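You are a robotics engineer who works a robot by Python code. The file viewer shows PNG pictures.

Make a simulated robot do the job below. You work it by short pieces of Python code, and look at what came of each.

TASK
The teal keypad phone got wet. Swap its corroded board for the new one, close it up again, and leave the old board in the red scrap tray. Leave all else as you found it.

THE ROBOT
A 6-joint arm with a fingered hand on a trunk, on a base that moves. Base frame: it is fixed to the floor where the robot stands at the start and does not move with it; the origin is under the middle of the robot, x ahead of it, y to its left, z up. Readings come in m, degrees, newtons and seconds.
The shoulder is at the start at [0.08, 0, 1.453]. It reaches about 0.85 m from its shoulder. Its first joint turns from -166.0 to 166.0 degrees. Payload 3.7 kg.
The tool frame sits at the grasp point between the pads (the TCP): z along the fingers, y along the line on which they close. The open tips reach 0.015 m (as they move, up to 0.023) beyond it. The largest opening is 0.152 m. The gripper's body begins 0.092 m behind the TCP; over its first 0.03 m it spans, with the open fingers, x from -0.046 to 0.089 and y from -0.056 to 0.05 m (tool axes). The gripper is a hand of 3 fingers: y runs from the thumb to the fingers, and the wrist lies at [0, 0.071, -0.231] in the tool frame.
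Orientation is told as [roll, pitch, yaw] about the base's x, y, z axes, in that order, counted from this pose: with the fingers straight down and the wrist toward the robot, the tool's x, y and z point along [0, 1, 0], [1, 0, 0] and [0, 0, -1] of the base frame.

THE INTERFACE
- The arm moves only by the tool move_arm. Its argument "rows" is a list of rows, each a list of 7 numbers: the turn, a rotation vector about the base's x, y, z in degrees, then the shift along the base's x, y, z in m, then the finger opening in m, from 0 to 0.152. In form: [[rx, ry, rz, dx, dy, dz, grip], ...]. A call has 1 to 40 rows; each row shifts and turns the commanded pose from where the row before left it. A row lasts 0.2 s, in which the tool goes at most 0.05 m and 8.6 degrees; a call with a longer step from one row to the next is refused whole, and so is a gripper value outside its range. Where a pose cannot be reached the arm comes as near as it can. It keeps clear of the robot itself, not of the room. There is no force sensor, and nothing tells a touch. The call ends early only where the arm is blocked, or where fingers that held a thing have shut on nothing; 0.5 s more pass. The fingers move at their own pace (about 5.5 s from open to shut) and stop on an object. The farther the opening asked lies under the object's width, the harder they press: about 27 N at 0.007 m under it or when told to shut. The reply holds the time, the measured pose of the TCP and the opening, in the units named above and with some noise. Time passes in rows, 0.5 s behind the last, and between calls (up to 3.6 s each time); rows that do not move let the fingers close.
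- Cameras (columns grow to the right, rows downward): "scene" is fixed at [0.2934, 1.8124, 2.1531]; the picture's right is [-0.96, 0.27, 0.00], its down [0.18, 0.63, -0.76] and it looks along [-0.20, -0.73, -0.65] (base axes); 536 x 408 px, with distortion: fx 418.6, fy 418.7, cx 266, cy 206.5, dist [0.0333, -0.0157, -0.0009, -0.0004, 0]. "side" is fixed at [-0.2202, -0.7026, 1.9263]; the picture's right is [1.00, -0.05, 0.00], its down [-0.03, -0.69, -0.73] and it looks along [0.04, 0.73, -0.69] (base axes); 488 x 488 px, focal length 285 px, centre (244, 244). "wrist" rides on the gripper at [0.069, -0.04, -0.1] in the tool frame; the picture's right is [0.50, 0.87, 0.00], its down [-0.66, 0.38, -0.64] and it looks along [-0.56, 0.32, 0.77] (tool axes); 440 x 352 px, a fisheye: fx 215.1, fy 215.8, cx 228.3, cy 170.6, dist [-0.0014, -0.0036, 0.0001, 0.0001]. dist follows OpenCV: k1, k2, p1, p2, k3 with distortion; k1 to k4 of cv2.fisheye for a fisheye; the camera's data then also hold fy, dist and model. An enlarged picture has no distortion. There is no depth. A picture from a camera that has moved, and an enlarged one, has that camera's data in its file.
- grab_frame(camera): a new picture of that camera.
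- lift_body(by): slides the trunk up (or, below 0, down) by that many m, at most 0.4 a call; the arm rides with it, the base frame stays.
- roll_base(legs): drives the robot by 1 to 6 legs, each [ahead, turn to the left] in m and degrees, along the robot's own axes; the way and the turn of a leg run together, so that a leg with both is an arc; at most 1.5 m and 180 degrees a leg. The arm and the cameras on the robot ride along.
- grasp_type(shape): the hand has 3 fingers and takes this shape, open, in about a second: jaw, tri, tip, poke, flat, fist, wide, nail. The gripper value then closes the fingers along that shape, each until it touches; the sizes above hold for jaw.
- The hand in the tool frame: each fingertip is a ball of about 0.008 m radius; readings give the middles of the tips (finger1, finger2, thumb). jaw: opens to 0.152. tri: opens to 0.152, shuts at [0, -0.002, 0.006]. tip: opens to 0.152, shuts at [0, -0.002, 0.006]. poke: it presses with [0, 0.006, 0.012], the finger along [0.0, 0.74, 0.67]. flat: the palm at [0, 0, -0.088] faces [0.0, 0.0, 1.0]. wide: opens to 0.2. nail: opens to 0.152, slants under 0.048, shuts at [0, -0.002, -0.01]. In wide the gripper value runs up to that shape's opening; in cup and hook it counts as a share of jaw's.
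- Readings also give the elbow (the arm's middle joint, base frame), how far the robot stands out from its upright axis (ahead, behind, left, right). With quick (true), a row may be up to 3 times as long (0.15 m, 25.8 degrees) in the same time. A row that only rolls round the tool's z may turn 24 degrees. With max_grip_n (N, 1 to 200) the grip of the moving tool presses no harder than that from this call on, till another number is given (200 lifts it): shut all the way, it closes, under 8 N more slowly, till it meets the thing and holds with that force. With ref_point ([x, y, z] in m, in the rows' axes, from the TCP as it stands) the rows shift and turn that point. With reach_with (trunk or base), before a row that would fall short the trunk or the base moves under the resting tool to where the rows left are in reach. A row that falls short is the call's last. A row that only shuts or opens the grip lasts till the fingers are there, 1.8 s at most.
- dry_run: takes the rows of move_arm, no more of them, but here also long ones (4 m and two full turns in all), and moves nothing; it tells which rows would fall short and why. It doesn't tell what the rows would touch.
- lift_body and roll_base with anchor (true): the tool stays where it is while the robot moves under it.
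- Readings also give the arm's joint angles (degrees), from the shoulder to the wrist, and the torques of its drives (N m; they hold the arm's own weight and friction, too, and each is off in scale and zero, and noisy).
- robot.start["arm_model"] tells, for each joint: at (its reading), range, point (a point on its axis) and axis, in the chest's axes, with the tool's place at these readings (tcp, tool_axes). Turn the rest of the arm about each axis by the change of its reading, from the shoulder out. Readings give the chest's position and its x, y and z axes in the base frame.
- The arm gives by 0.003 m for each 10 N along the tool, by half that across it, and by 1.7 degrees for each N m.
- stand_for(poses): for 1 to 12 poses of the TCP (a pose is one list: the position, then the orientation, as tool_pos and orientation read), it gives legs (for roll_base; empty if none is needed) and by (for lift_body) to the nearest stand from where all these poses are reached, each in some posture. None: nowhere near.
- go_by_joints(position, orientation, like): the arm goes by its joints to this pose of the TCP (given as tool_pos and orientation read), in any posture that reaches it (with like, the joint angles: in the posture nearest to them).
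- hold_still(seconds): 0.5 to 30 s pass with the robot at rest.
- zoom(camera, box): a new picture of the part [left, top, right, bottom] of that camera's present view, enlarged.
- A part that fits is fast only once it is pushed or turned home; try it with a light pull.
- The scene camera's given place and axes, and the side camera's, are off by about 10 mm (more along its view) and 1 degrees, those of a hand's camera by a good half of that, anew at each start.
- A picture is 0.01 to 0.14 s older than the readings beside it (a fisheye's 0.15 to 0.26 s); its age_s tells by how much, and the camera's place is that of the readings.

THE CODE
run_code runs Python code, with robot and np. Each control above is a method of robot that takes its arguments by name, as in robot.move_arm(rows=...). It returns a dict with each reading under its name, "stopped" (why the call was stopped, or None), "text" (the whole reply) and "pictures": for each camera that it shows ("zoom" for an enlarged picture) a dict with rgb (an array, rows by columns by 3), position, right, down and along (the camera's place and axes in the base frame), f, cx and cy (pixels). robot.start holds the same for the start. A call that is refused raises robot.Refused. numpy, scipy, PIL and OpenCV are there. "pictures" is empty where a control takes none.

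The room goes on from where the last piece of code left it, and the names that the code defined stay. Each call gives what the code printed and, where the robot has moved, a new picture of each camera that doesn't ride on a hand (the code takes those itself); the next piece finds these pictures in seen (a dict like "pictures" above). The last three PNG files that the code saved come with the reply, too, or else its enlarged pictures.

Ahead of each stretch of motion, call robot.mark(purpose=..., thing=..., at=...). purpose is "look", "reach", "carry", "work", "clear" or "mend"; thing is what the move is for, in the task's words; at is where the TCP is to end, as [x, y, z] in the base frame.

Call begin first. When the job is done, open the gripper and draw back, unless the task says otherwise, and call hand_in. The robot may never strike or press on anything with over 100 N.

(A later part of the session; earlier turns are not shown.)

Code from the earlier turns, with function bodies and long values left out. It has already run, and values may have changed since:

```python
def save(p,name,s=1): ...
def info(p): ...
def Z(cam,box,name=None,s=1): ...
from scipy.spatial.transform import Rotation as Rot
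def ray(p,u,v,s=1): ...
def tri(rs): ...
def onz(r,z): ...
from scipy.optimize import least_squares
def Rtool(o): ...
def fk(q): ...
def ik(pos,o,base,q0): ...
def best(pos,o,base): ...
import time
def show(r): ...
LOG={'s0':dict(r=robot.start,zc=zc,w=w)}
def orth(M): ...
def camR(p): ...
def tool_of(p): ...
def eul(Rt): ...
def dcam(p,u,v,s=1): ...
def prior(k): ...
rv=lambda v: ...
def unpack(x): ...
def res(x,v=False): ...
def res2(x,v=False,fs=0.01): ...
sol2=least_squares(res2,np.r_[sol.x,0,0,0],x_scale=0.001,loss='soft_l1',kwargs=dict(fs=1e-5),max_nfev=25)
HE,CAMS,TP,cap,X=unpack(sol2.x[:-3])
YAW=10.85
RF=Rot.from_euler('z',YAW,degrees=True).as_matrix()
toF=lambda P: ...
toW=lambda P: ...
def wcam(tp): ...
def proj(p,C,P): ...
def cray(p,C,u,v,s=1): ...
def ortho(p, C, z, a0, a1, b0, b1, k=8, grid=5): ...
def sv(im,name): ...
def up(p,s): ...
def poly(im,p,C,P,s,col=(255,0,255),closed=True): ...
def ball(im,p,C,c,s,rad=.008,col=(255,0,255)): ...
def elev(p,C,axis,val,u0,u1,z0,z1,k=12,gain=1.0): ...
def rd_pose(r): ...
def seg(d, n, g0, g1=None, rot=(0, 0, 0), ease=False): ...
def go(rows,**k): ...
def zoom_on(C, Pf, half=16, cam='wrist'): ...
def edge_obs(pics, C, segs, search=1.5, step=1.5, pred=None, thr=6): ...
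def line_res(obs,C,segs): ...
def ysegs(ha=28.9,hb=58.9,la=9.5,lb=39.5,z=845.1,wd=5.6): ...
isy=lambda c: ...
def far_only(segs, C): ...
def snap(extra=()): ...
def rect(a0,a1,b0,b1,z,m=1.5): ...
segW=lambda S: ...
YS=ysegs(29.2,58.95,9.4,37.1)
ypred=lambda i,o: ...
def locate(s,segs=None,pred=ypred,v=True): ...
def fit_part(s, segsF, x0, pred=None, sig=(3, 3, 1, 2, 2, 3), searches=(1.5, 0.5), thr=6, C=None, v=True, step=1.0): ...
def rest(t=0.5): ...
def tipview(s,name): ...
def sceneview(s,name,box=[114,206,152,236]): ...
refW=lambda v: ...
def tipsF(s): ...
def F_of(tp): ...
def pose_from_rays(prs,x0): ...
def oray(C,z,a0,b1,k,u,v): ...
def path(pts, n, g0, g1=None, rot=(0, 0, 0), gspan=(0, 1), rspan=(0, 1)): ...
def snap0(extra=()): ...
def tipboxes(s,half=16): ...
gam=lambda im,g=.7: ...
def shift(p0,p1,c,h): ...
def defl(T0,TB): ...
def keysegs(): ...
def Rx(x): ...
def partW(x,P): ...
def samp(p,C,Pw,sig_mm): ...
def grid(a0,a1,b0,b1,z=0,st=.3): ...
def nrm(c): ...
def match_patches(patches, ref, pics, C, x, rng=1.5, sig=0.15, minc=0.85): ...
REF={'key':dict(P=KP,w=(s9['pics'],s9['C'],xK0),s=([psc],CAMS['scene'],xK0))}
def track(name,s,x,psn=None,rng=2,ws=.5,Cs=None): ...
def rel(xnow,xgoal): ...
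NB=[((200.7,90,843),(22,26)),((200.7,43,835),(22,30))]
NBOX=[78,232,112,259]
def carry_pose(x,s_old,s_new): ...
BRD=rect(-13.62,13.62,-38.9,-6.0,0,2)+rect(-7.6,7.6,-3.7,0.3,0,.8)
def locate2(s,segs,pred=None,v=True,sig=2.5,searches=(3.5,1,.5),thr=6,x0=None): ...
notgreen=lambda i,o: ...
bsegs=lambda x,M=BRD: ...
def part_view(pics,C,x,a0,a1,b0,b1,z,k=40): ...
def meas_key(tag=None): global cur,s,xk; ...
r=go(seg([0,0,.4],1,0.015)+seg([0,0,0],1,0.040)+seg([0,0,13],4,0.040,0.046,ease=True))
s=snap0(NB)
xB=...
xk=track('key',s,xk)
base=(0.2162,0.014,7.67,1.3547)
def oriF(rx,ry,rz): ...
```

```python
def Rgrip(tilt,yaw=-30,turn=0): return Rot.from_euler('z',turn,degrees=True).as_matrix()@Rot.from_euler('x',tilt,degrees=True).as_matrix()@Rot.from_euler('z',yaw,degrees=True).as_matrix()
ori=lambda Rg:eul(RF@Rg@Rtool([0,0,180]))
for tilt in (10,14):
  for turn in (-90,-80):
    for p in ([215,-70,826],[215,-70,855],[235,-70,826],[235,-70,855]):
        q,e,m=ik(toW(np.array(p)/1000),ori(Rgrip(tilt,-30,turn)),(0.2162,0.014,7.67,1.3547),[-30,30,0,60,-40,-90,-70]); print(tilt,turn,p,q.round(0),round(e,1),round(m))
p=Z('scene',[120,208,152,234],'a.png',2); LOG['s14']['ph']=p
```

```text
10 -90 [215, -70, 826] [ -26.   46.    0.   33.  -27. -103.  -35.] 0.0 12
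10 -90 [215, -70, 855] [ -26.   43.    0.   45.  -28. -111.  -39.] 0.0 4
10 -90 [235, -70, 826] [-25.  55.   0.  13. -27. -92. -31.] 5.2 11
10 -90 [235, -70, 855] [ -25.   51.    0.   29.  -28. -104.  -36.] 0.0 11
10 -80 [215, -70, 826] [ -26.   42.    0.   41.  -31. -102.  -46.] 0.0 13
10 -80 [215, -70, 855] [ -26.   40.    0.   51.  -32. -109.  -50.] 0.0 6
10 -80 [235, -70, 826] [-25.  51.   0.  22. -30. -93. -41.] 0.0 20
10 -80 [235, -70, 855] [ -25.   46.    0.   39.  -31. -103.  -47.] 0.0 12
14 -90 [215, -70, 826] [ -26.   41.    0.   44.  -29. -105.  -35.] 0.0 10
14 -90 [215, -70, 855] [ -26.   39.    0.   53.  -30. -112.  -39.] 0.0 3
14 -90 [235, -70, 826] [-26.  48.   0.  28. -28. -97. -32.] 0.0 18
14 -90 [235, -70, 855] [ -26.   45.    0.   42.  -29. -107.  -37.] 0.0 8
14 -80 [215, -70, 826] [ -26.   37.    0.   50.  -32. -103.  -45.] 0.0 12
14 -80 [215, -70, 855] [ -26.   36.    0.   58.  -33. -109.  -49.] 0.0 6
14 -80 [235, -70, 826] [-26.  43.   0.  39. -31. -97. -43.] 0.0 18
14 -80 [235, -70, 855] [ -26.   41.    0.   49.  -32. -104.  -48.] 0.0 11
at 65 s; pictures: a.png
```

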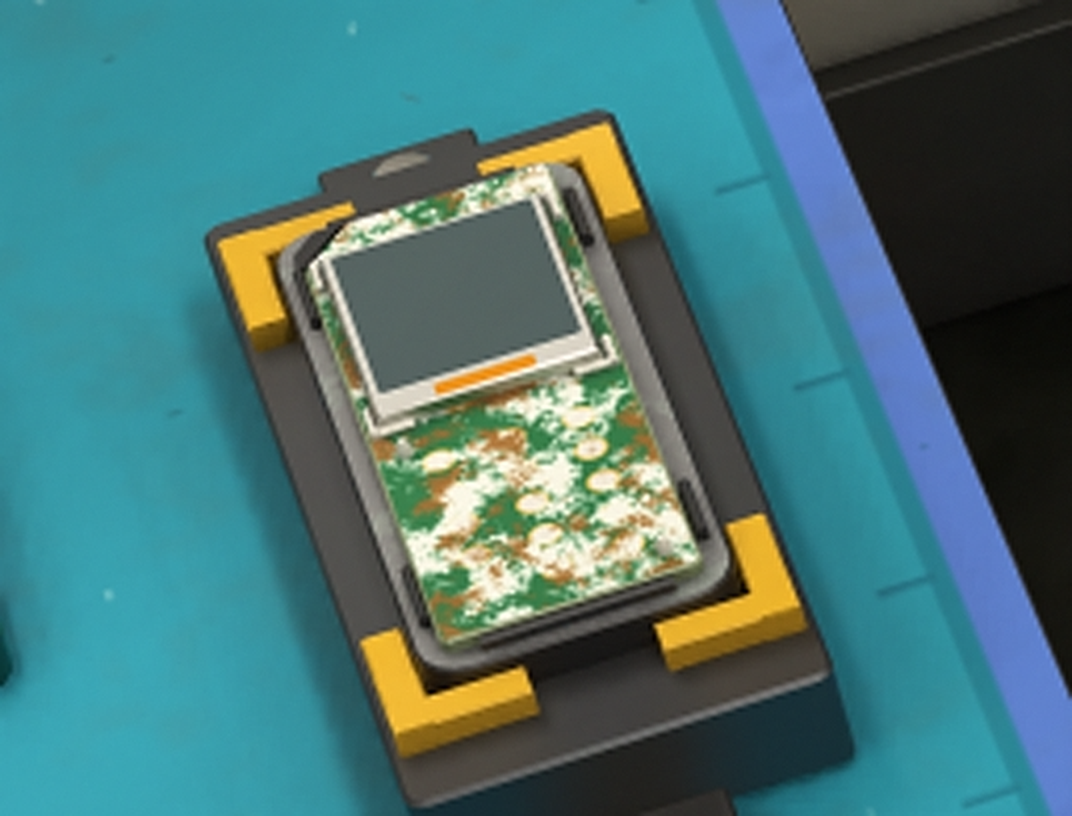

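```python
def to_pose(tp,Rg,ref_tool,tgt):
    Rt=RF@Rg@Rtool([0,0,180]); refv=tp[1]@np.array(ref_tool,float)/1000
    d=np.array(tgt,float)-toF(tp[0]+refv)*1000
    ro=RF.T@np.degrees(Rot.from_matrix(Rt@tp[1].T).as_rotvec()); return d,ro,refv.tolist()
pmid=lambda r_:[.433*r_,-.25*r_,-10.1]
robot.mark(purpose='reach',thing='screen of the teal phone',at=toW([0,-.004,.8495]).tolist())
d,ro,rp=to_pose(s['pose'],Rgrip(14),pmid(27.2),[.4,-19.4,866])
r=go(path([[-25,-10,12],[d[0]/2,d[1]/2,22],[d[0]+8,d[1]+3,d[2]+8],d],17,0.046,rot=ro,rspan=(.1,.9))+seg([0,0,0],1,0.046),ref_point=rp)
PL=[((0,-19.5,853),(21,24)),((0,25,850),(22,26))]
s=snap(PL); cur=locate(s); LOG['s15']=s; print(tipsF(s))
save(s['w'],'a.png',2); s['sc']=sceneview(s,'b.png',[118,206,152,234]); save(s['pics'][-2],'c.png',2)
```

```text
stopped: None | t 68.5 | F pose [  3.56  -4.74 861.6   13.78   0.19 -30.  ] | grip 0.0471 chest z 1.3547
  tips [[26.3, 15.6, -10.1], [-26.8, 15.5, -10.6], [0.6, -30.2, -9.7]] r [30.6 31.  30.2]
  q [-44.0, -1.1, 0.0, 116.8, -27.5, -93.2, -112.1] tau [0.21, 5.41, 1.17, 4.45, -0.46, 0.58, 0.07]
located [  3.38  -3.74 864.15  13.55   0.25 -29.99] prior [  3.1   -4.16 861.5   13.8    0.21 -30.  ] n 106 {0: 0.2, 1: 0.06, 2: 0.01, 3: 0.04, 4: -0.03, 5: 0.04, 6: -0.19, 7: -0.01, 8: 0.21, 9: 0.08, 10: 0.01, 11: 0.07, 13: 0.11, 14: -0.02, 15: 0.05}
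[[-23.2 -20.7 870.6]
 [  3.4  23.9 881.7]
 [ 29.3 -21.2 869.8]]
at 69 s; pictures: scene, side, a.png, b.png, c.png
```

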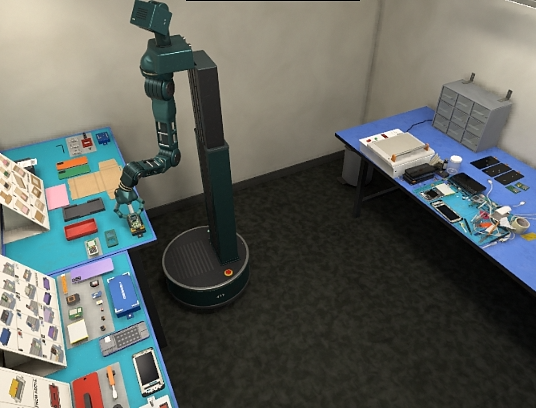

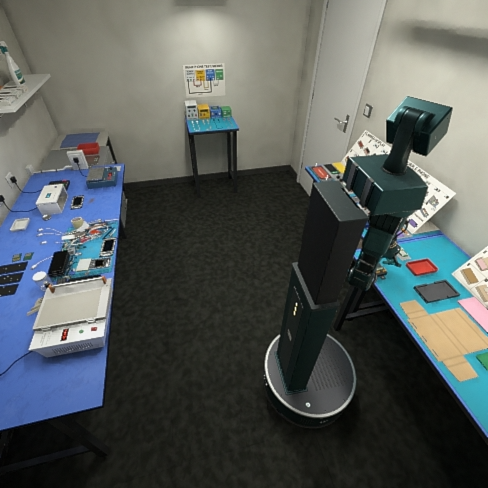

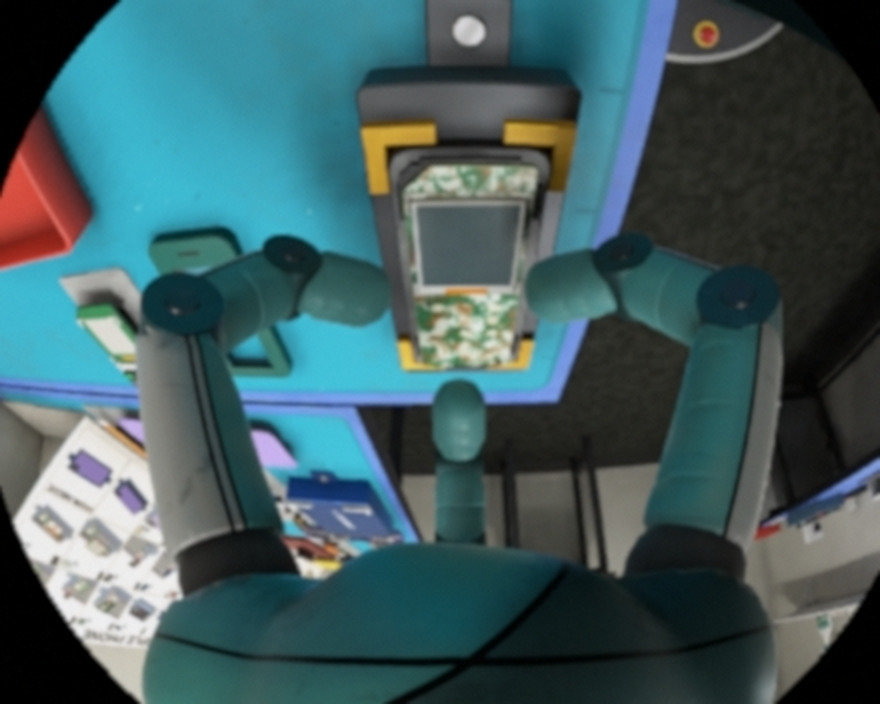

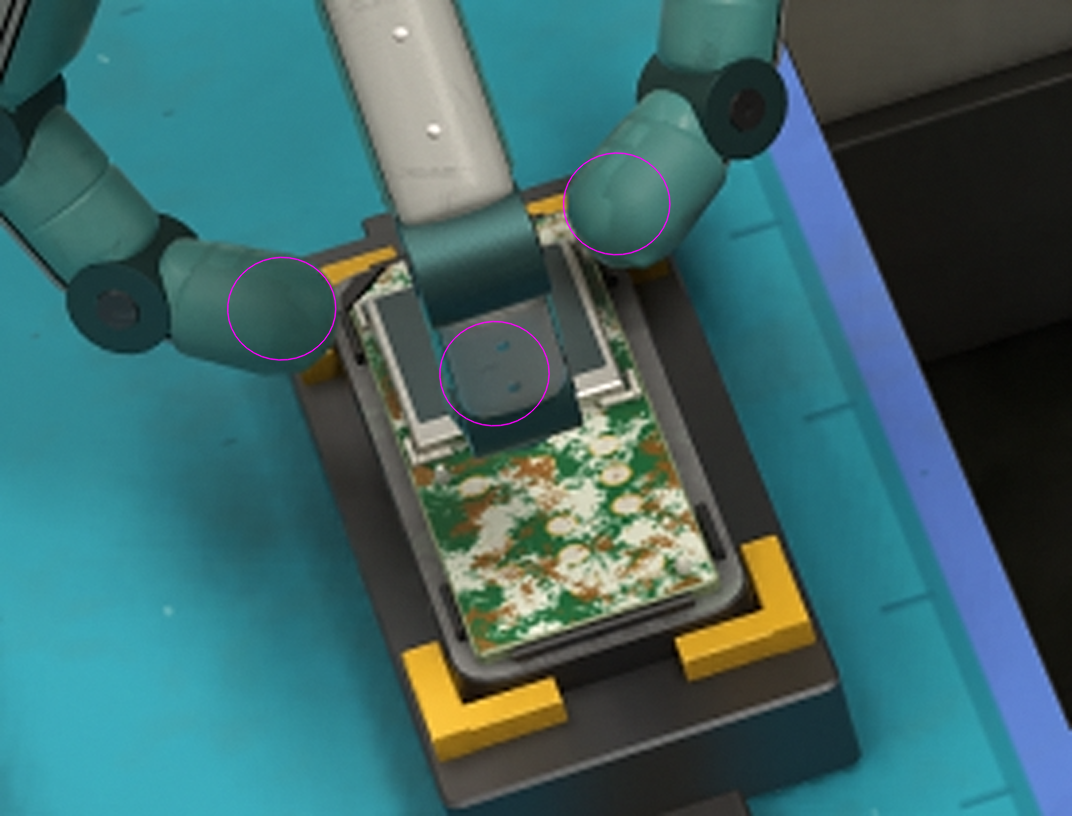

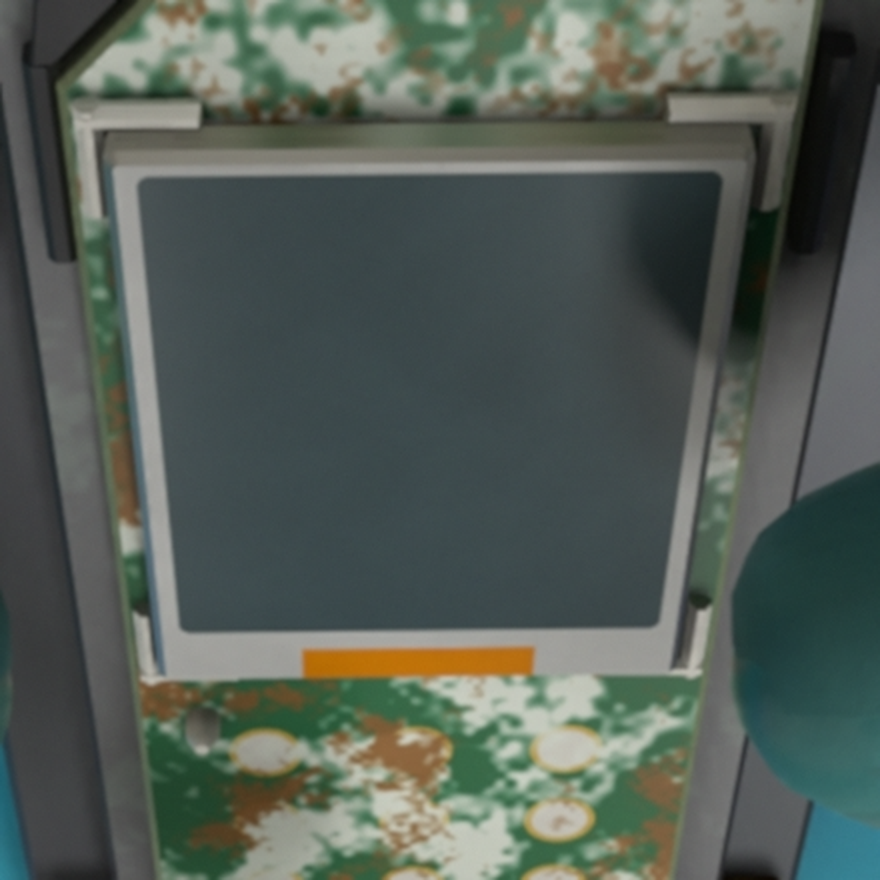

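```python
xB0=np.array([200.65,65.2,835,0,0,0.])
EP=[]
for k,ps in(('s1',['ph']),('s2',['ph1','ph2']),('s3',['ph1','ph2'])):
    EP.append((k,None,[(edge_obs([LOG[k][n] for n in ps],wcam(TP[k]),YS,search=.8,pred=ypred),'Y'),(edge_obs([LOG[k]['nb']],wcam(TP[k]),bsegs(xB0),search=1.,pred=notgreen,thr=3),'B')]))
for k in ('s4','s6','s7','s8','s9','s10','s11','s12','s15'):
    ss=LOG[k]; ob=[(edge_obs(ss['pics'],ss['C'],YS,search=.6,pred=ypred),'Y')]
    if k=='s9': ob.append((edge_obs(ss['pics'],ss['C'],bsegs(xB0),search=1.,pred=notgreen,thr=3),'B'))
    EP.append((k,ss,ob))
ss=LOG['s13']; EP.append(('s13',ss,[(edge_obs(ss['pics'],ss['C'],bsegs(xB0),search=.6,pred=notgreen),'B')]))
print([(k,[len(o) for o,_ in ob]) for k,_,ob in EP])
n0=len(sol2.x); NE=len(EP)-3
def model(y):
    k=1+y[0]; c=np.array([0,0,845.1]); Rz=rv([0,0,y[4]])
    Y=[[toW((c+y[1:4]*1000+k*Rz@(toF(p)*1000-c))/1000) for p in sg] for sg in ysegs(29.2+y[10]*1e3,58.95,9.4+y[11]*1e3,37.1+y[12]*1e3)]
    B=[[partW(xB0+np.r_[y[5:8]*1000,0,0,np.degrees(y[8])],p*(1+y[9])) for p in sg] for sg in BRD]
    return {'Y':Y,'B':B}
def res3(z,fs=1e-5):
    x=z[:n0]; y=z[n0:n0+13]; e=z[n0+13:].reshape(-1,6)
    he,cams,tp,cap,X=unpack(x[:-3]); M=model(y); o=[res2(x,fs=fs)]
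    for i,(k,ss,obs) in enumerate(EP):
        if ss is None: t,Rt=tp[k]
        else:
            v=e[i-3]; t=ss['prior'][0]+v[:3]; Rt=rv(v[3:])@ss['prior'][1]; o+=[v[:3]/.0007,v[3:]/.0012]
        C=(t+Rt@he[0],Rt@he[1])
        for ob,m in obs:
            if len(ob): o.append(line_res([(a,b*[1,1,1+x[-3]]) for a,b in ob],C,M[m])/(.3 if ss is not None and (m=='Y' or k=='s13') else .6))
    o.append(y[10:13]/.0003)
    return np.concatenate(o)
z0=np.r_[sol2.x,np.zeros(13),np.concatenate([np.r_[ss['pose'][0]-ss['prior'][0],Rot.from_matrix(ss['pose'][1]@ss['prior'][1].T).as_rotvec()] for k,ss,_ in EP[3:]])]
SOL={}
for fs in (1e-5,.01):
    t0=time.time(); so=least_squares(res3,z0,x_scale=.001,loss='soft_l1',f_scale=2,max_nfev=8,kwargs=dict(fs=fs)); z=so.x; SOL[fs]=z; z0=z
    sd_=np.sqrt(np.diag(np.linalg.inv(so.jac.T@so.jac)))
    print('cost',so.cost,time.time()-t0,'kf',z[n0-3:n0]); print('he',z[:3]*1000,np.degrees(z[3:6]),sd_[:3]*1000); print('y',z[n0:n0+13]*1000,sd_[n0]); print((z[n0+13:].reshape(-1,6)*[1e3,1e3,1e3,57.3,57.3,57.3]).round(2)); print((z[21:45].reshape(-1,6)*[1e3,1e3,1e3,57.3,57.3,57.3]).round(2))
```

```text
[('s1', [77, 88]), ('s2', [120, 83]), ('s3', [107, 61]), ('s4', [98]), ('s6', [88]), ('s7', [54]), ('s8', [44]), ('s9', [124, 75]), ('s10', [98]), ('s11', [97]), ('s12', [92]), ('s15', [111]), ('s13', [88])]
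cost 157.8714884031018 10.105610132217407 kf [-0.  0.  0.]
he [  0.6699  -1.3029 -10.7204] [ 0.0489 -0.0231  0.5946] [0.2961 0.2554 0.5054]
y [ 3.7717  0.0323 -0.1186 -0.6996 -1.1015  0.8441 -0.1087 -0.7106 -1.0086 15.8795 -0.0807  0.0125  0.0923] 0.001764683396413928
[[-0.01 -0.01 -0.12 -0.01  0.    0.01]
 [ 1.03 -0.38 -0.77 -0.04 -0.   -0.01]
 [-0.25 -0.44 -0.13  0.03  0.02  0.05]
 [-1.62  1.05 -0.84 -0.04 -0.06 -0.04]
 [ 0.3   0.02 -0.33  0.02 -0.01  0.03]
 [ 0.21 -0.83 -0.05 -0.   -0.    0.01]
 [ 1.05  0.16  1.26  0.03 -0.01  0.02]
 [ 0.7   0.26  0.2   0.02 -0.01  0.01]
 [ 0.28  0.52  1.85 -0.06  0.   -0.02]
 [-1.25 -0.96  0.5  -0.01  0.   -0.01]]
[[-0.2   0.37 -0.69  0.04  0.05  0.03]
 [-1.14 -0.46  0.47  0.   -0.08 -0.01]
 [-0.02  1.05  0.16  0.09  0.17 -0.22]
 [ 0.66 -0.41 -0.37 -0.03  0.02  0.  ]]
cost 156.9763283272844 6.431823015213013 kf [-0.0015  0.0053  0.0032]
he [  0.5147  -1.1648 -10.5817] [ 0.0675 -0.0287  0.5993] [0.349  0.283  0.5273]
y [ 3.8676 -0.0097 -0.0753 -0.7173 -1.2968  0.8569 -0.0593 -0.7147 -1.2718 15.8281 -0.0742  0.0147  0.0938] 0.0017901050748151007
[[-0.01  0.01 -0.09 -0.01  0.    0.02]
 [ 1.03 -0.37 -0.74 -0.04 -0.   -0.01]
 [-0.26 -0.43 -0.14  0.02  0.02  0.05]
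 [-1.62  1.06 -0.84 -0.04 -0.06 -0.04]
 [ 0.3   0.04 -0.3   0.02 -0.01  0.04]
 [ 0.23 -0.81 -0.   -0.   -0.    0.01]
 [ 1.08  0.16  1.31  0.03 -0.    0.02]
 [ 0.73  0.26  0.25  0.02 -0.    0.01]
 [ 0.27  0.47  1.88 -0.06  0.   -0.02]
 [-1.18 -0.94  0.54 -0.01  0.   -0.01]]
[[-0.19  0.31 -0.78  0.05  0.06  0.02]
 [-1.08 -0.53  0.37  0.01 -0.07 -0.02]
 [-0.06  1.16  0.17  0.09  0.19 -0.21]
 [ 0.63 -0.36 -0.36 -0.03  0.02  0.01]]
at 69 s; pictures: none, as the robot has not moved
```

```python
BRD=[[ (np.array(p,float)-[0,-4,0])*1.009+[0,-4,0] for p in sg] for sg in BRD]
LCD=rect(-15.05,15.05,-18.0,14.7,0,1.5)+[rect(-7.4,7.4,16.3,19.0,0,.5)[i] for i in (0,1,3)]
lpred=lambda i,o:(o[2]>i[2]+25)
fix=(3,3,.001,.001,.001,2)
for k in ('s9','s10','s11'): fit_part(LOG[k],LCD,[0.2,-19.4,852.8,0,0,0],pred=lpred,sig=fix,searches=(.8,.4))
xl=fit_part(s,LCD,[0.5,-19.2,852.8,0,0,0],pred=lpred,sig=fix,searches=(.8,.4))
fit_part(LOG['s12'],LCD,xl,pred=lpred,sig=fix,searches=(.8,.4))
fit_part(dict(pics=[LOG['s14']['ph']],C=CAMS['scene']),LCD,xl,pred=lpred,sig=fix,searches=(.8,.6),thr=3)
d,ro,rp=to_pose(s['pose'],Rgrip(14),pmid(27.2),[xl[0],xl[1],857.6]); print(d,ro)
r=go(path([[d[0]*.8,d[1]*.8,d[2]*.4],d],6,0.046,rot=ro)+seg([0,0,0],1,0.046),ref_point=rp)
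s=snap(PL); cur=locate(s); LOG['s16']=s; print(tipsF(s))
TB=tipboxes(s); T0=[Z('wrist',b) for b in TB]
tipview(s,'a.png'); s['sc']=sceneview(s,'b.png',[118,206,152,234]); save(zoom_on(s['C'],(0,-19,853),(34,24)),'c.png',2)
```

```text
part [ -0.08 -19.55 852.8    0.    -0.     0.79] n 123 {0: (-0.14, 27), 1: (0.19, 30), 2: (-0.09, 23), 3: (0.27, 26), 4: (0.09, 14), 5: (-0.01, 2), 6: (0.3, 1)}
part [ -0.06 -19.54 852.8    0.    -0.     0.67] n 130 {0: (-0.17, 27), 1: (0.22, 30), 2: (-0.09, 26), 3: (0.3, 30), 4: (0.11, 13), 5: (0.11, 2), 6: (0.17, 2)}
part [ -0.07 -19.51 852.8    0.    -0.     0.58] n 132 {0: (-0.2, 27), 1: (0.22, 30), 2: (-0.09, 27), 3: (0.23, 30), 4: (0.13, 14), 5: (0.1, 2), 6: (0.22, 2)}
part [  0.51 -19.18 852.8    0.    -0.    -0.05] n 129 {0: (-0.16, 27), 1: (0.21, 29), 2: (-0.09, 27), 3: (0.25, 28), 4: (0.12, 14), 5: (0.11, 2), 6: (0.18, 2)}
part [  0.36 -19.36 852.8    0.    -0.    -0.08] n 132 {0: (-0.21, 27), 1: (0.2, 30), 2: (-0.09, 27), 3: (0.25, 30), 4: (0.14, 14), 5: (0.13, 2), 6: (0.17, 2)}
part [  0.55 -19.54 852.8    0.    -0.    -0.06] n 132 {0: (-0.09, 27), 1: (0.25, 30), 2: (-0.07, 27), 3: (0.25, 30), 4: (0.02, 14), 5: (0.16, 2), 6: (0.14, 2)}
[ -2.9124   0.1441 -13.1793] [ 0.4546 -0.2392 -0.0735]
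stopped: None | t 70.0 | F pose [ -1.68  -3.94 847.8   14.21  -0.06 -30.  ] | grip 0.0471 chest z 1.3547
  tips [[26.3, 15.6, -10.1], [-26.8, 15.5, -10.6], [0.6, -30.2, -9.7]] r [30.6 31.  30.2]
  q [-44.4, -2.2, 0.0, 115.1, -27.4, -90.5, -110.1] tau [0.2, 4.84, 1.22, 4.57, -0.5, 0.51, 0.04]
located [ -0.4   -3.5  850.54  13.99  -0.01 -29.97] prior [ -1.03  -4.   848.35  14.21  -0.07 -30.04] n 105 {0: 0.14, 1: 0.03, 2: -0.02, 4: 0.18, 5: 0.04, 6: -0.11, 7: 0.02, 8: 0.09, 9: 0.05, 10: -0.01, 12: 0.24, 13: 0.04, 14: 0.17, 15: 0.1}
[[-27.  -20.5 856.7]
 [ -0.4  24.  868.3]
 [ 25.5 -21.  856.2]]
at 70 s; pictures: scene, side, a.png, b.png, c.png
```

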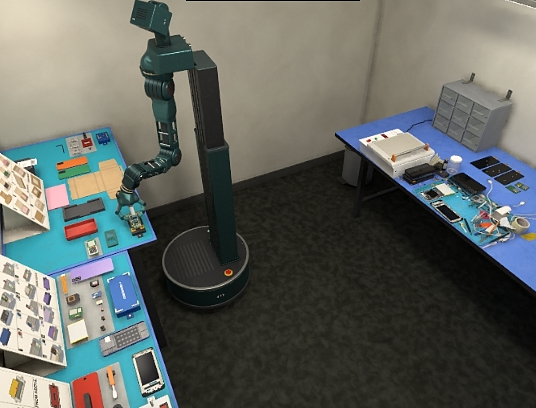

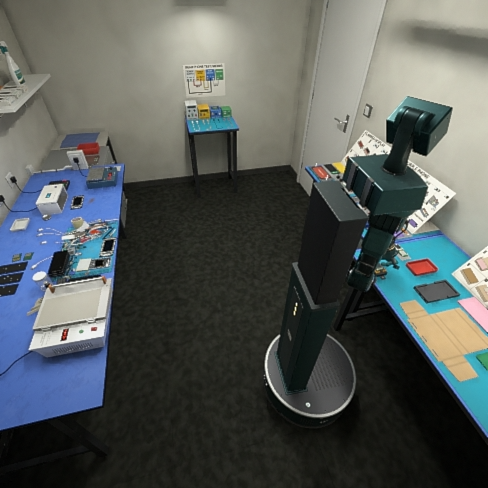

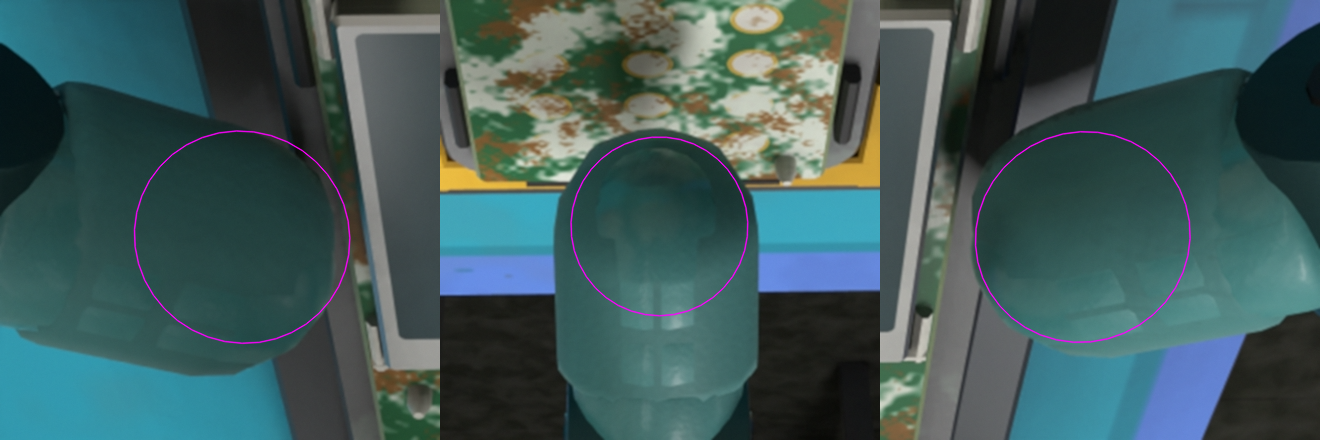

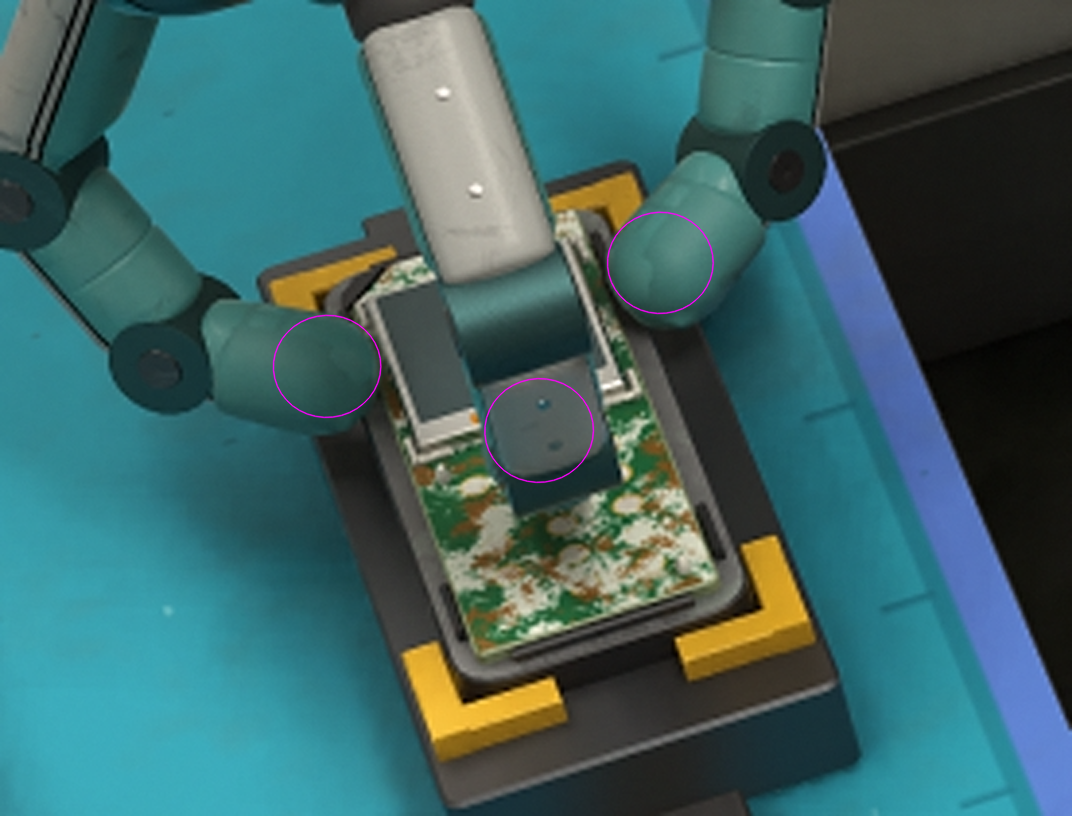

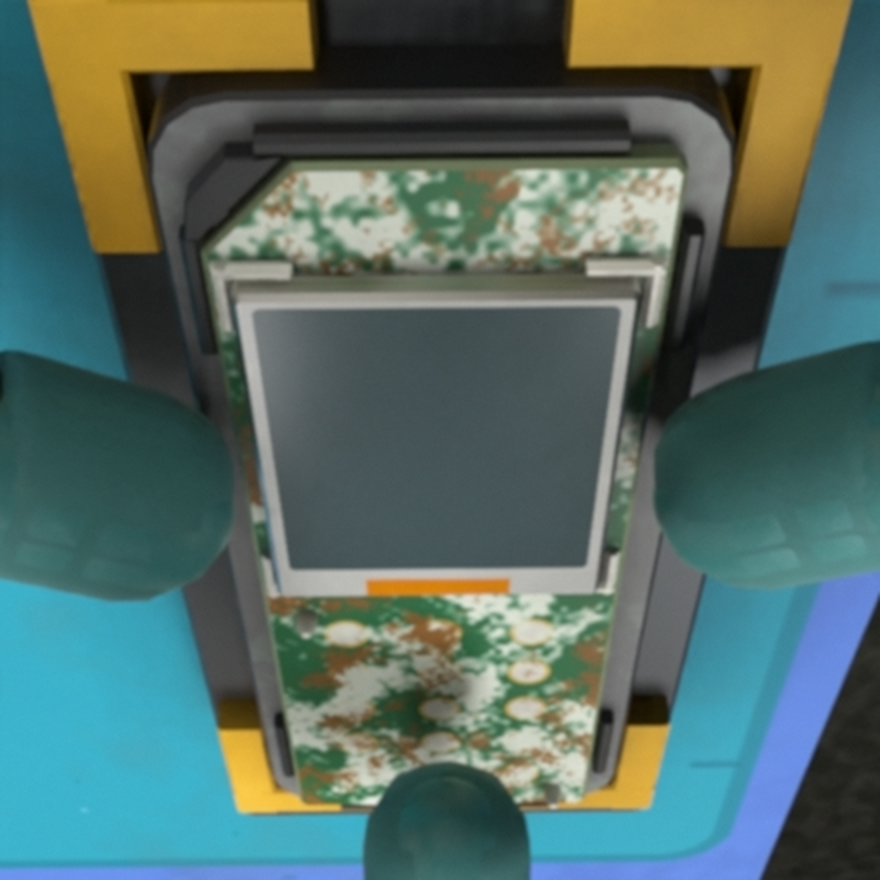

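```python
LCD=rect(-14.81,14.81,-18.17,14.79,0,1.5)+[rect(-7.25,7.25,16.42,19.0,0,.5)[i] for i in (0,1,3)]
r=go(seg([.9,0,-.3],1,0.046)+seg([0,0,0],1,0.0)+seg([0,0,0],1,0.0),max_grip_n=5)
s=snap(PL); cur=locate(s); print(tipsF(s))
xl=fit_part(s,LCD,xl,pred=lpred,searches=(.8,.4))
tipview(s,'a.png'); s['sc']=sceneview(s,'b.png',[118,206,152,234]); save(zoom_on(s['C'],(0,-19,853),(34,24)),'c.png',2)
```

```text
stopped: None | t 72.8 | F pose [  0.4   -3.73 847.6   14.26   0.02 -30.03] | grip 0.0349 chest z 1.3547
  tips [[23.6, 14.2, -10.4], [-7.2, 4.2, -10.4], [0.2, -29.6, -11.2]] r [27.5  8.3 29.6]
  q [-44.3, -2.1, 0.0, 114.9, -27.3, -90.4, -110.1] tau [1.21, 5.64, 1.18, 4.71, -1.21, 0.63, -0.04]
located [ -0.22  -2.46 848.8   13.93   0.09 -29.98] prior [ -0.08  -3.44 847.93  14.28   0.03 -30.03] n 101 {0: 0.18, 1: 0.09, 2: -0.09, 4: -0.08, 5: 0.05, 6: -0.17, 7: 0.03, 8: 0.16, 9: 0.11, 10: -0.05, 12: -0.09, 13: 0.05, 14: -0.16, 15: 0.06}
[[-24.3 -17.9 855.7]
 [ -0.2   3.1 860.9]
 [ 25.3 -19.7 856. ]]
part [  0.33 -20.09 854.19   1.74   1.24  -0.39] n 128 {0: (-0.0, 27), 1: (-0.0, 30), 2: (-0.0, 24), 3: (-0.0, 30), 4: (0.0, 13), 5: (-0.02, 2), 6: (0.01, 2)}
at 73 s; pictures: scene, side, a.png, b.png, c.png
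```

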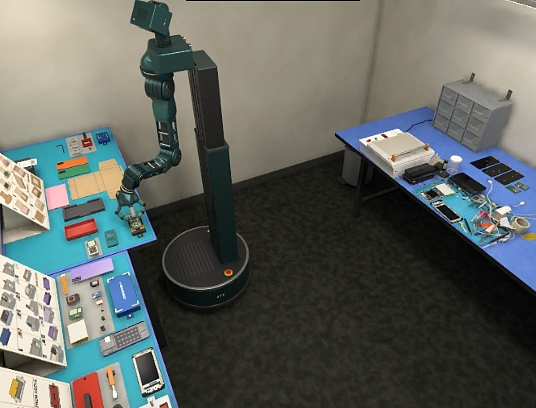

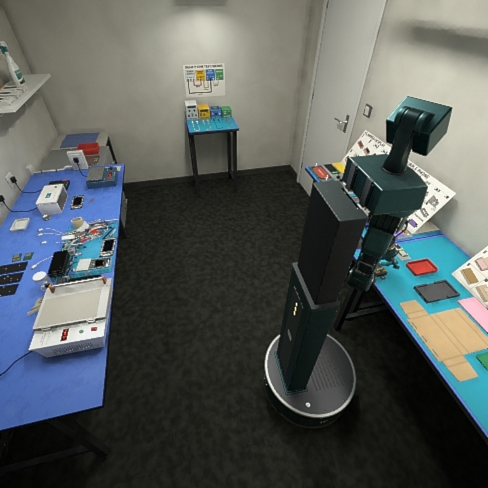

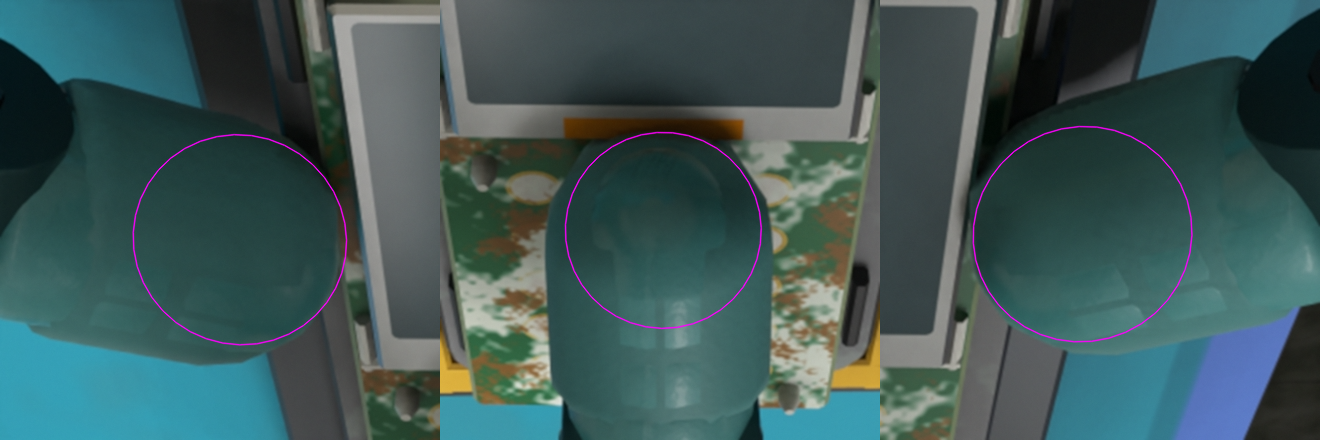

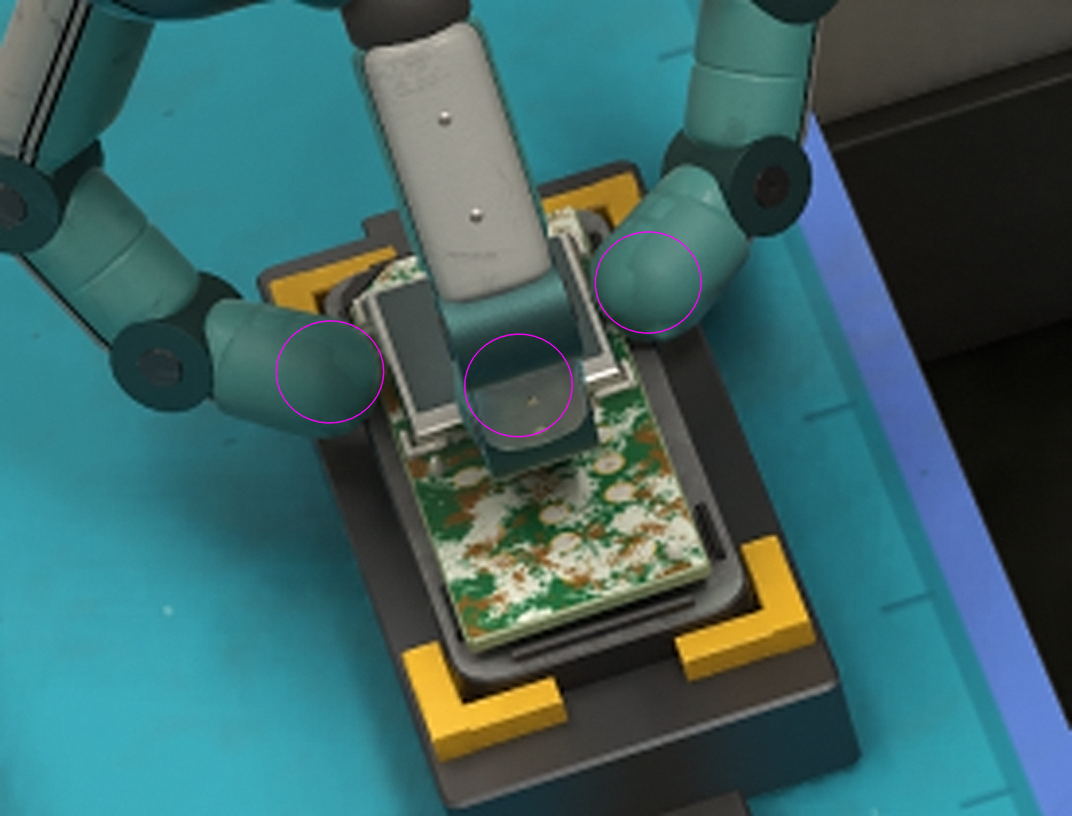

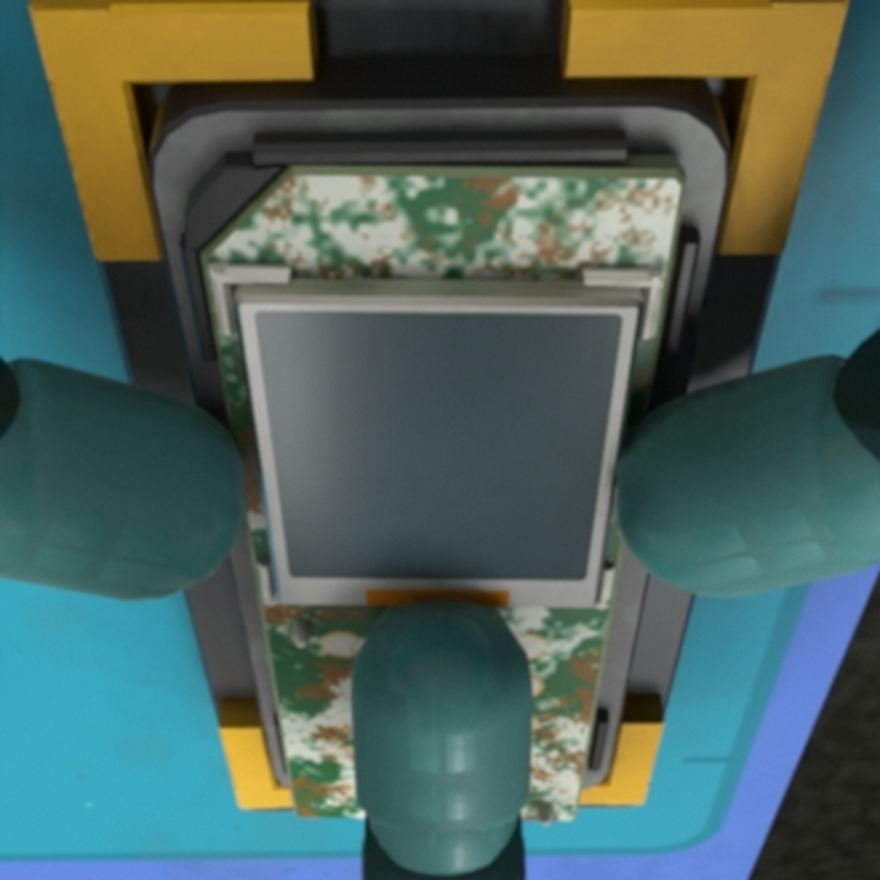

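```python
xO0=np.array([0.3,-0.1,850.0,0,0,0])
OP=[grid(a-3,a+3,b-3,b+3) for a in(-13,-6,1,8) for b in(8,15,22,29,36)]+[grid(a-3,a+3,b-3,b+3) for a,b in((13,15),(13,25),(13,36),(13,43),(4,43),(-5,43))]+[grid(a-3,a+3,-47,-42) for a in(-14,-7,0,7)]
REF['old']=dict(P=OP,w=(LOG['s15']['pics'],LOG['s15']['C'],xO0),s=([LOG['s14']['ph']],CAMS['scene'],xO0))
s['pics']+=[zoom_on(s['C'],(0,-42,850),(22,10))]
track('old',LOG['s16'],xO0,LOG['s16']['sc'])
xo=track('old',s,xO0+[.2,-.5,1.3,1.2,1,0],s['sc']); LOG['s17']=s
for P in ((18.7,-18,-2.4),(-18.7,-16,-2.4),(0,-48,-2.4),(0,48,-2.4)): print(P,(toF(partW(xo,P))*1000).round(2))
def capF(p,uv,fi,sc=1):
    # joint cap seen by the hand camera -> radius and z in the tool frame (mm)
    rad={2:np.array([0,-1.,0]),0:np.array([.866,.5,0])}[fi]; lat=np.cross([0,0,1],rad)*(1 if fi==2 else -1)
    o,d=HE[0],HE[1]@dcam(p,*uv,sc); t=(.0085-o@lat)/(d@lat); P=o+t*d; return np.array([P@rad,P[2]])*1000
T=[Z('wrist',b) for b in TB]
sv(np.vstack([np.hstack([gam(p['rgb']) for p in TT]) for TT in (T0,T)]),'a.png')
p=Z('scene',[124,214,146,231]); sv(gam(up(p,2)),'b.png')
```

```text
old [  0.26  -0.17 849.89   0.15  -0.09  -0.05] n 24 16 rms 0.083
old [  0.68  -0.46 851.62   1.68   1.25  -0.52] n 8 20 rms 0.111
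(18.7, -18, -2.4) [ 19.16 -18.54 848.29]
(-18.7, -16, -2.4) [-18.21 -16.22 849.17]
(0, -48, -2.4) [  0.18 -48.36 847.82]
(0, 48, -2.4) [  1.08  47.59 850.62]
at 73 s; pictures: a.png, b.png
```

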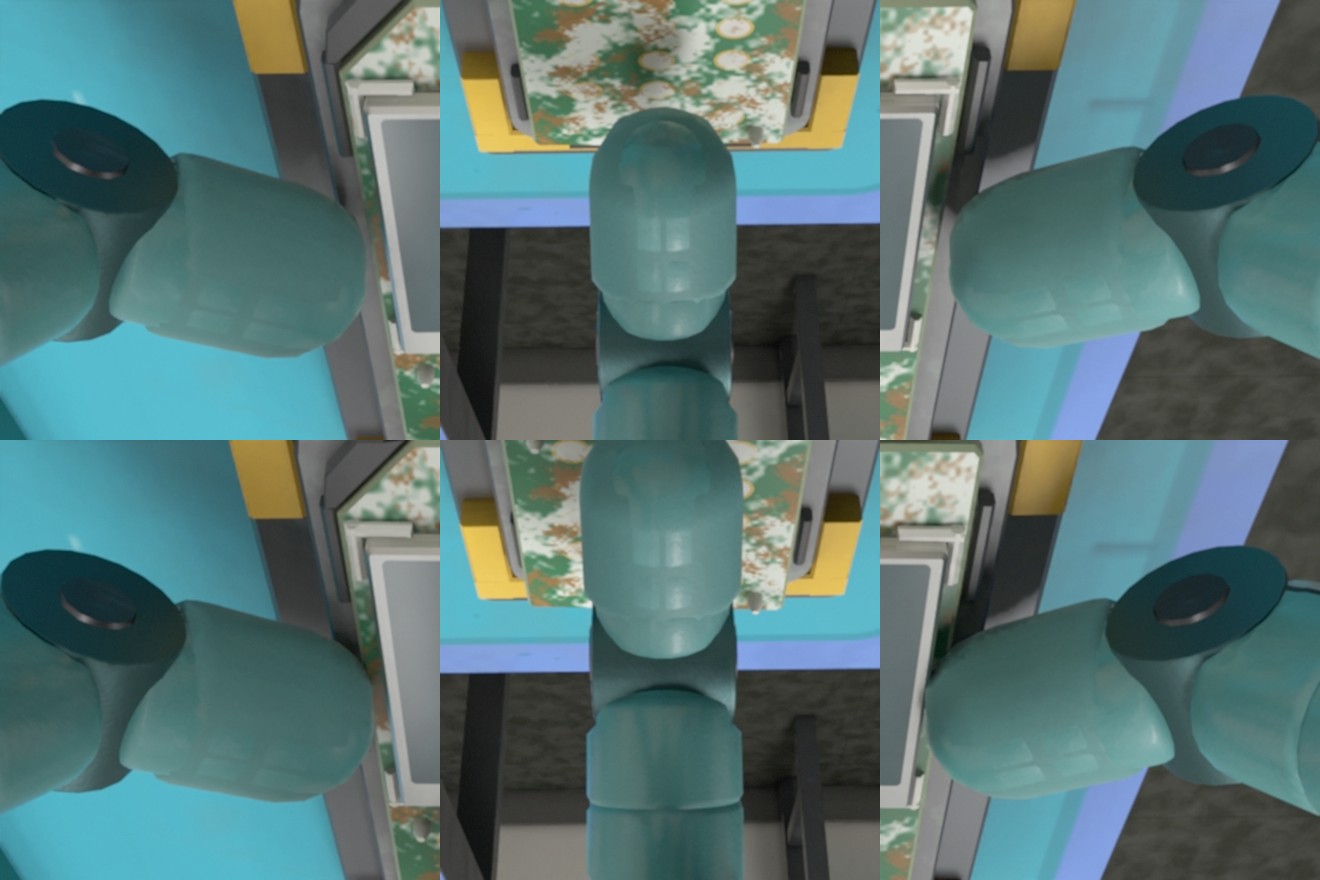

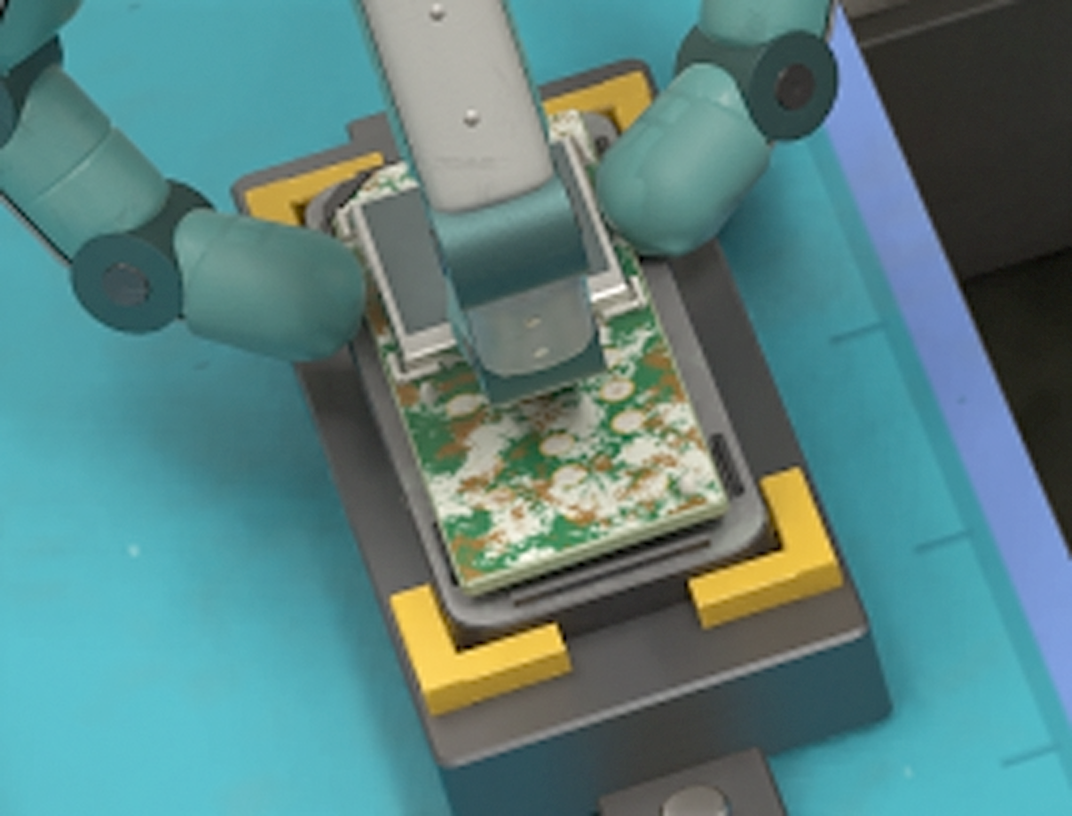

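```python
print(capF(T0[0],(90,153),2),capF(T0[2],(341,150),0),capF(T[0],(98,163),2),capF(T[2],(312,159),0))
robot.mark(purpose='mend',thing='screen of the teal phone',at=toW([0,-.003,.8525]).tolist())
r=go(seg([0,0,0],1,0.048)+seg([0,-.5,3.2],3,0.048)+seg([0,0,0],2,0.048))
PL=[((0,-19.5,853),(21,24)),((0,25,850),(22,26)),((0,-42,850),(22,10))]
s=snap(PL); cur=locate(s); print(tipsF(s))
xl=fit_part(s,LCD,[.4,-19.4,852.8,0,0,0],pred=lpred,searches=(1.2,.4))
s['sc']=sceneview(s,'b.png',[118,206,152,234]); xo=track('old',s,xO0,s['sc'])
tipview(s,'a.png'); save(zoom_on(s['C'],(0,-19,853),(34,24)),'c.png',2); T0=[Z('wrist',b) for b in TB]
```

```text
[ 52.6506 -18.9941] [ 51.8204 -19.093 ] [ 51.626  -19.9589] [ 49.302 -18.412]
stopped: None | t 75.4 | F pose [  2.4   -4.42 851.6   14.3   -0.11 -30.  ] | grip 0.0489 chest z 1.3547
  tips [[27.8, 15.3, -9.0], [-28.8, 16.3, -9.6], [0.2, -31.4, -9.0]] r [31.7 33.1 31.4]
  q [-44.0, -2.0, 0.0, 115.6, -27.3, -90.9, -110.8] tau [0.16, 5.54, 1.14, 4.72, -0.49, 0.45, 0.01]
located [  0.79  -4.35 852.17  13.91   0.02 -29.98] prior [  1.91  -4.49 852.11  14.29  -0.07 -30.03] n 114 {0: 0.19, 1: 0.06, 2: -0.01, 4: -0.13, 5: 0.05, 6: -0.13, 7: 0.0, 8: 0.17, 9: 0.11, 10: 0.0, 11: 0.08, 12: -0.09, 13: 0.05, 14: -0.13, 15: 0.08}
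[[-26.3 -22.5 857. ]
 [  1.1  25.5 869.4]
 [ 27.9 -21.9 857.1]]
part [  0.42 -19.86 853.05  -0.12  -0.11  -0.07] n 132 {0: (-0.01, 27), 1: (0.0, 30), 2: (0.0, 27), 3: (-0.0, 30), 4: (0.01, 14), 5: (-0.01, 2), 6: (0.0, 2)}
old [  0.24  -0.52 850.09  -0.11  -0.02  -0.01] n 27 20 rms 0.03
at 75 s; pictures: scene, side, b.png, a.png, c.png
```

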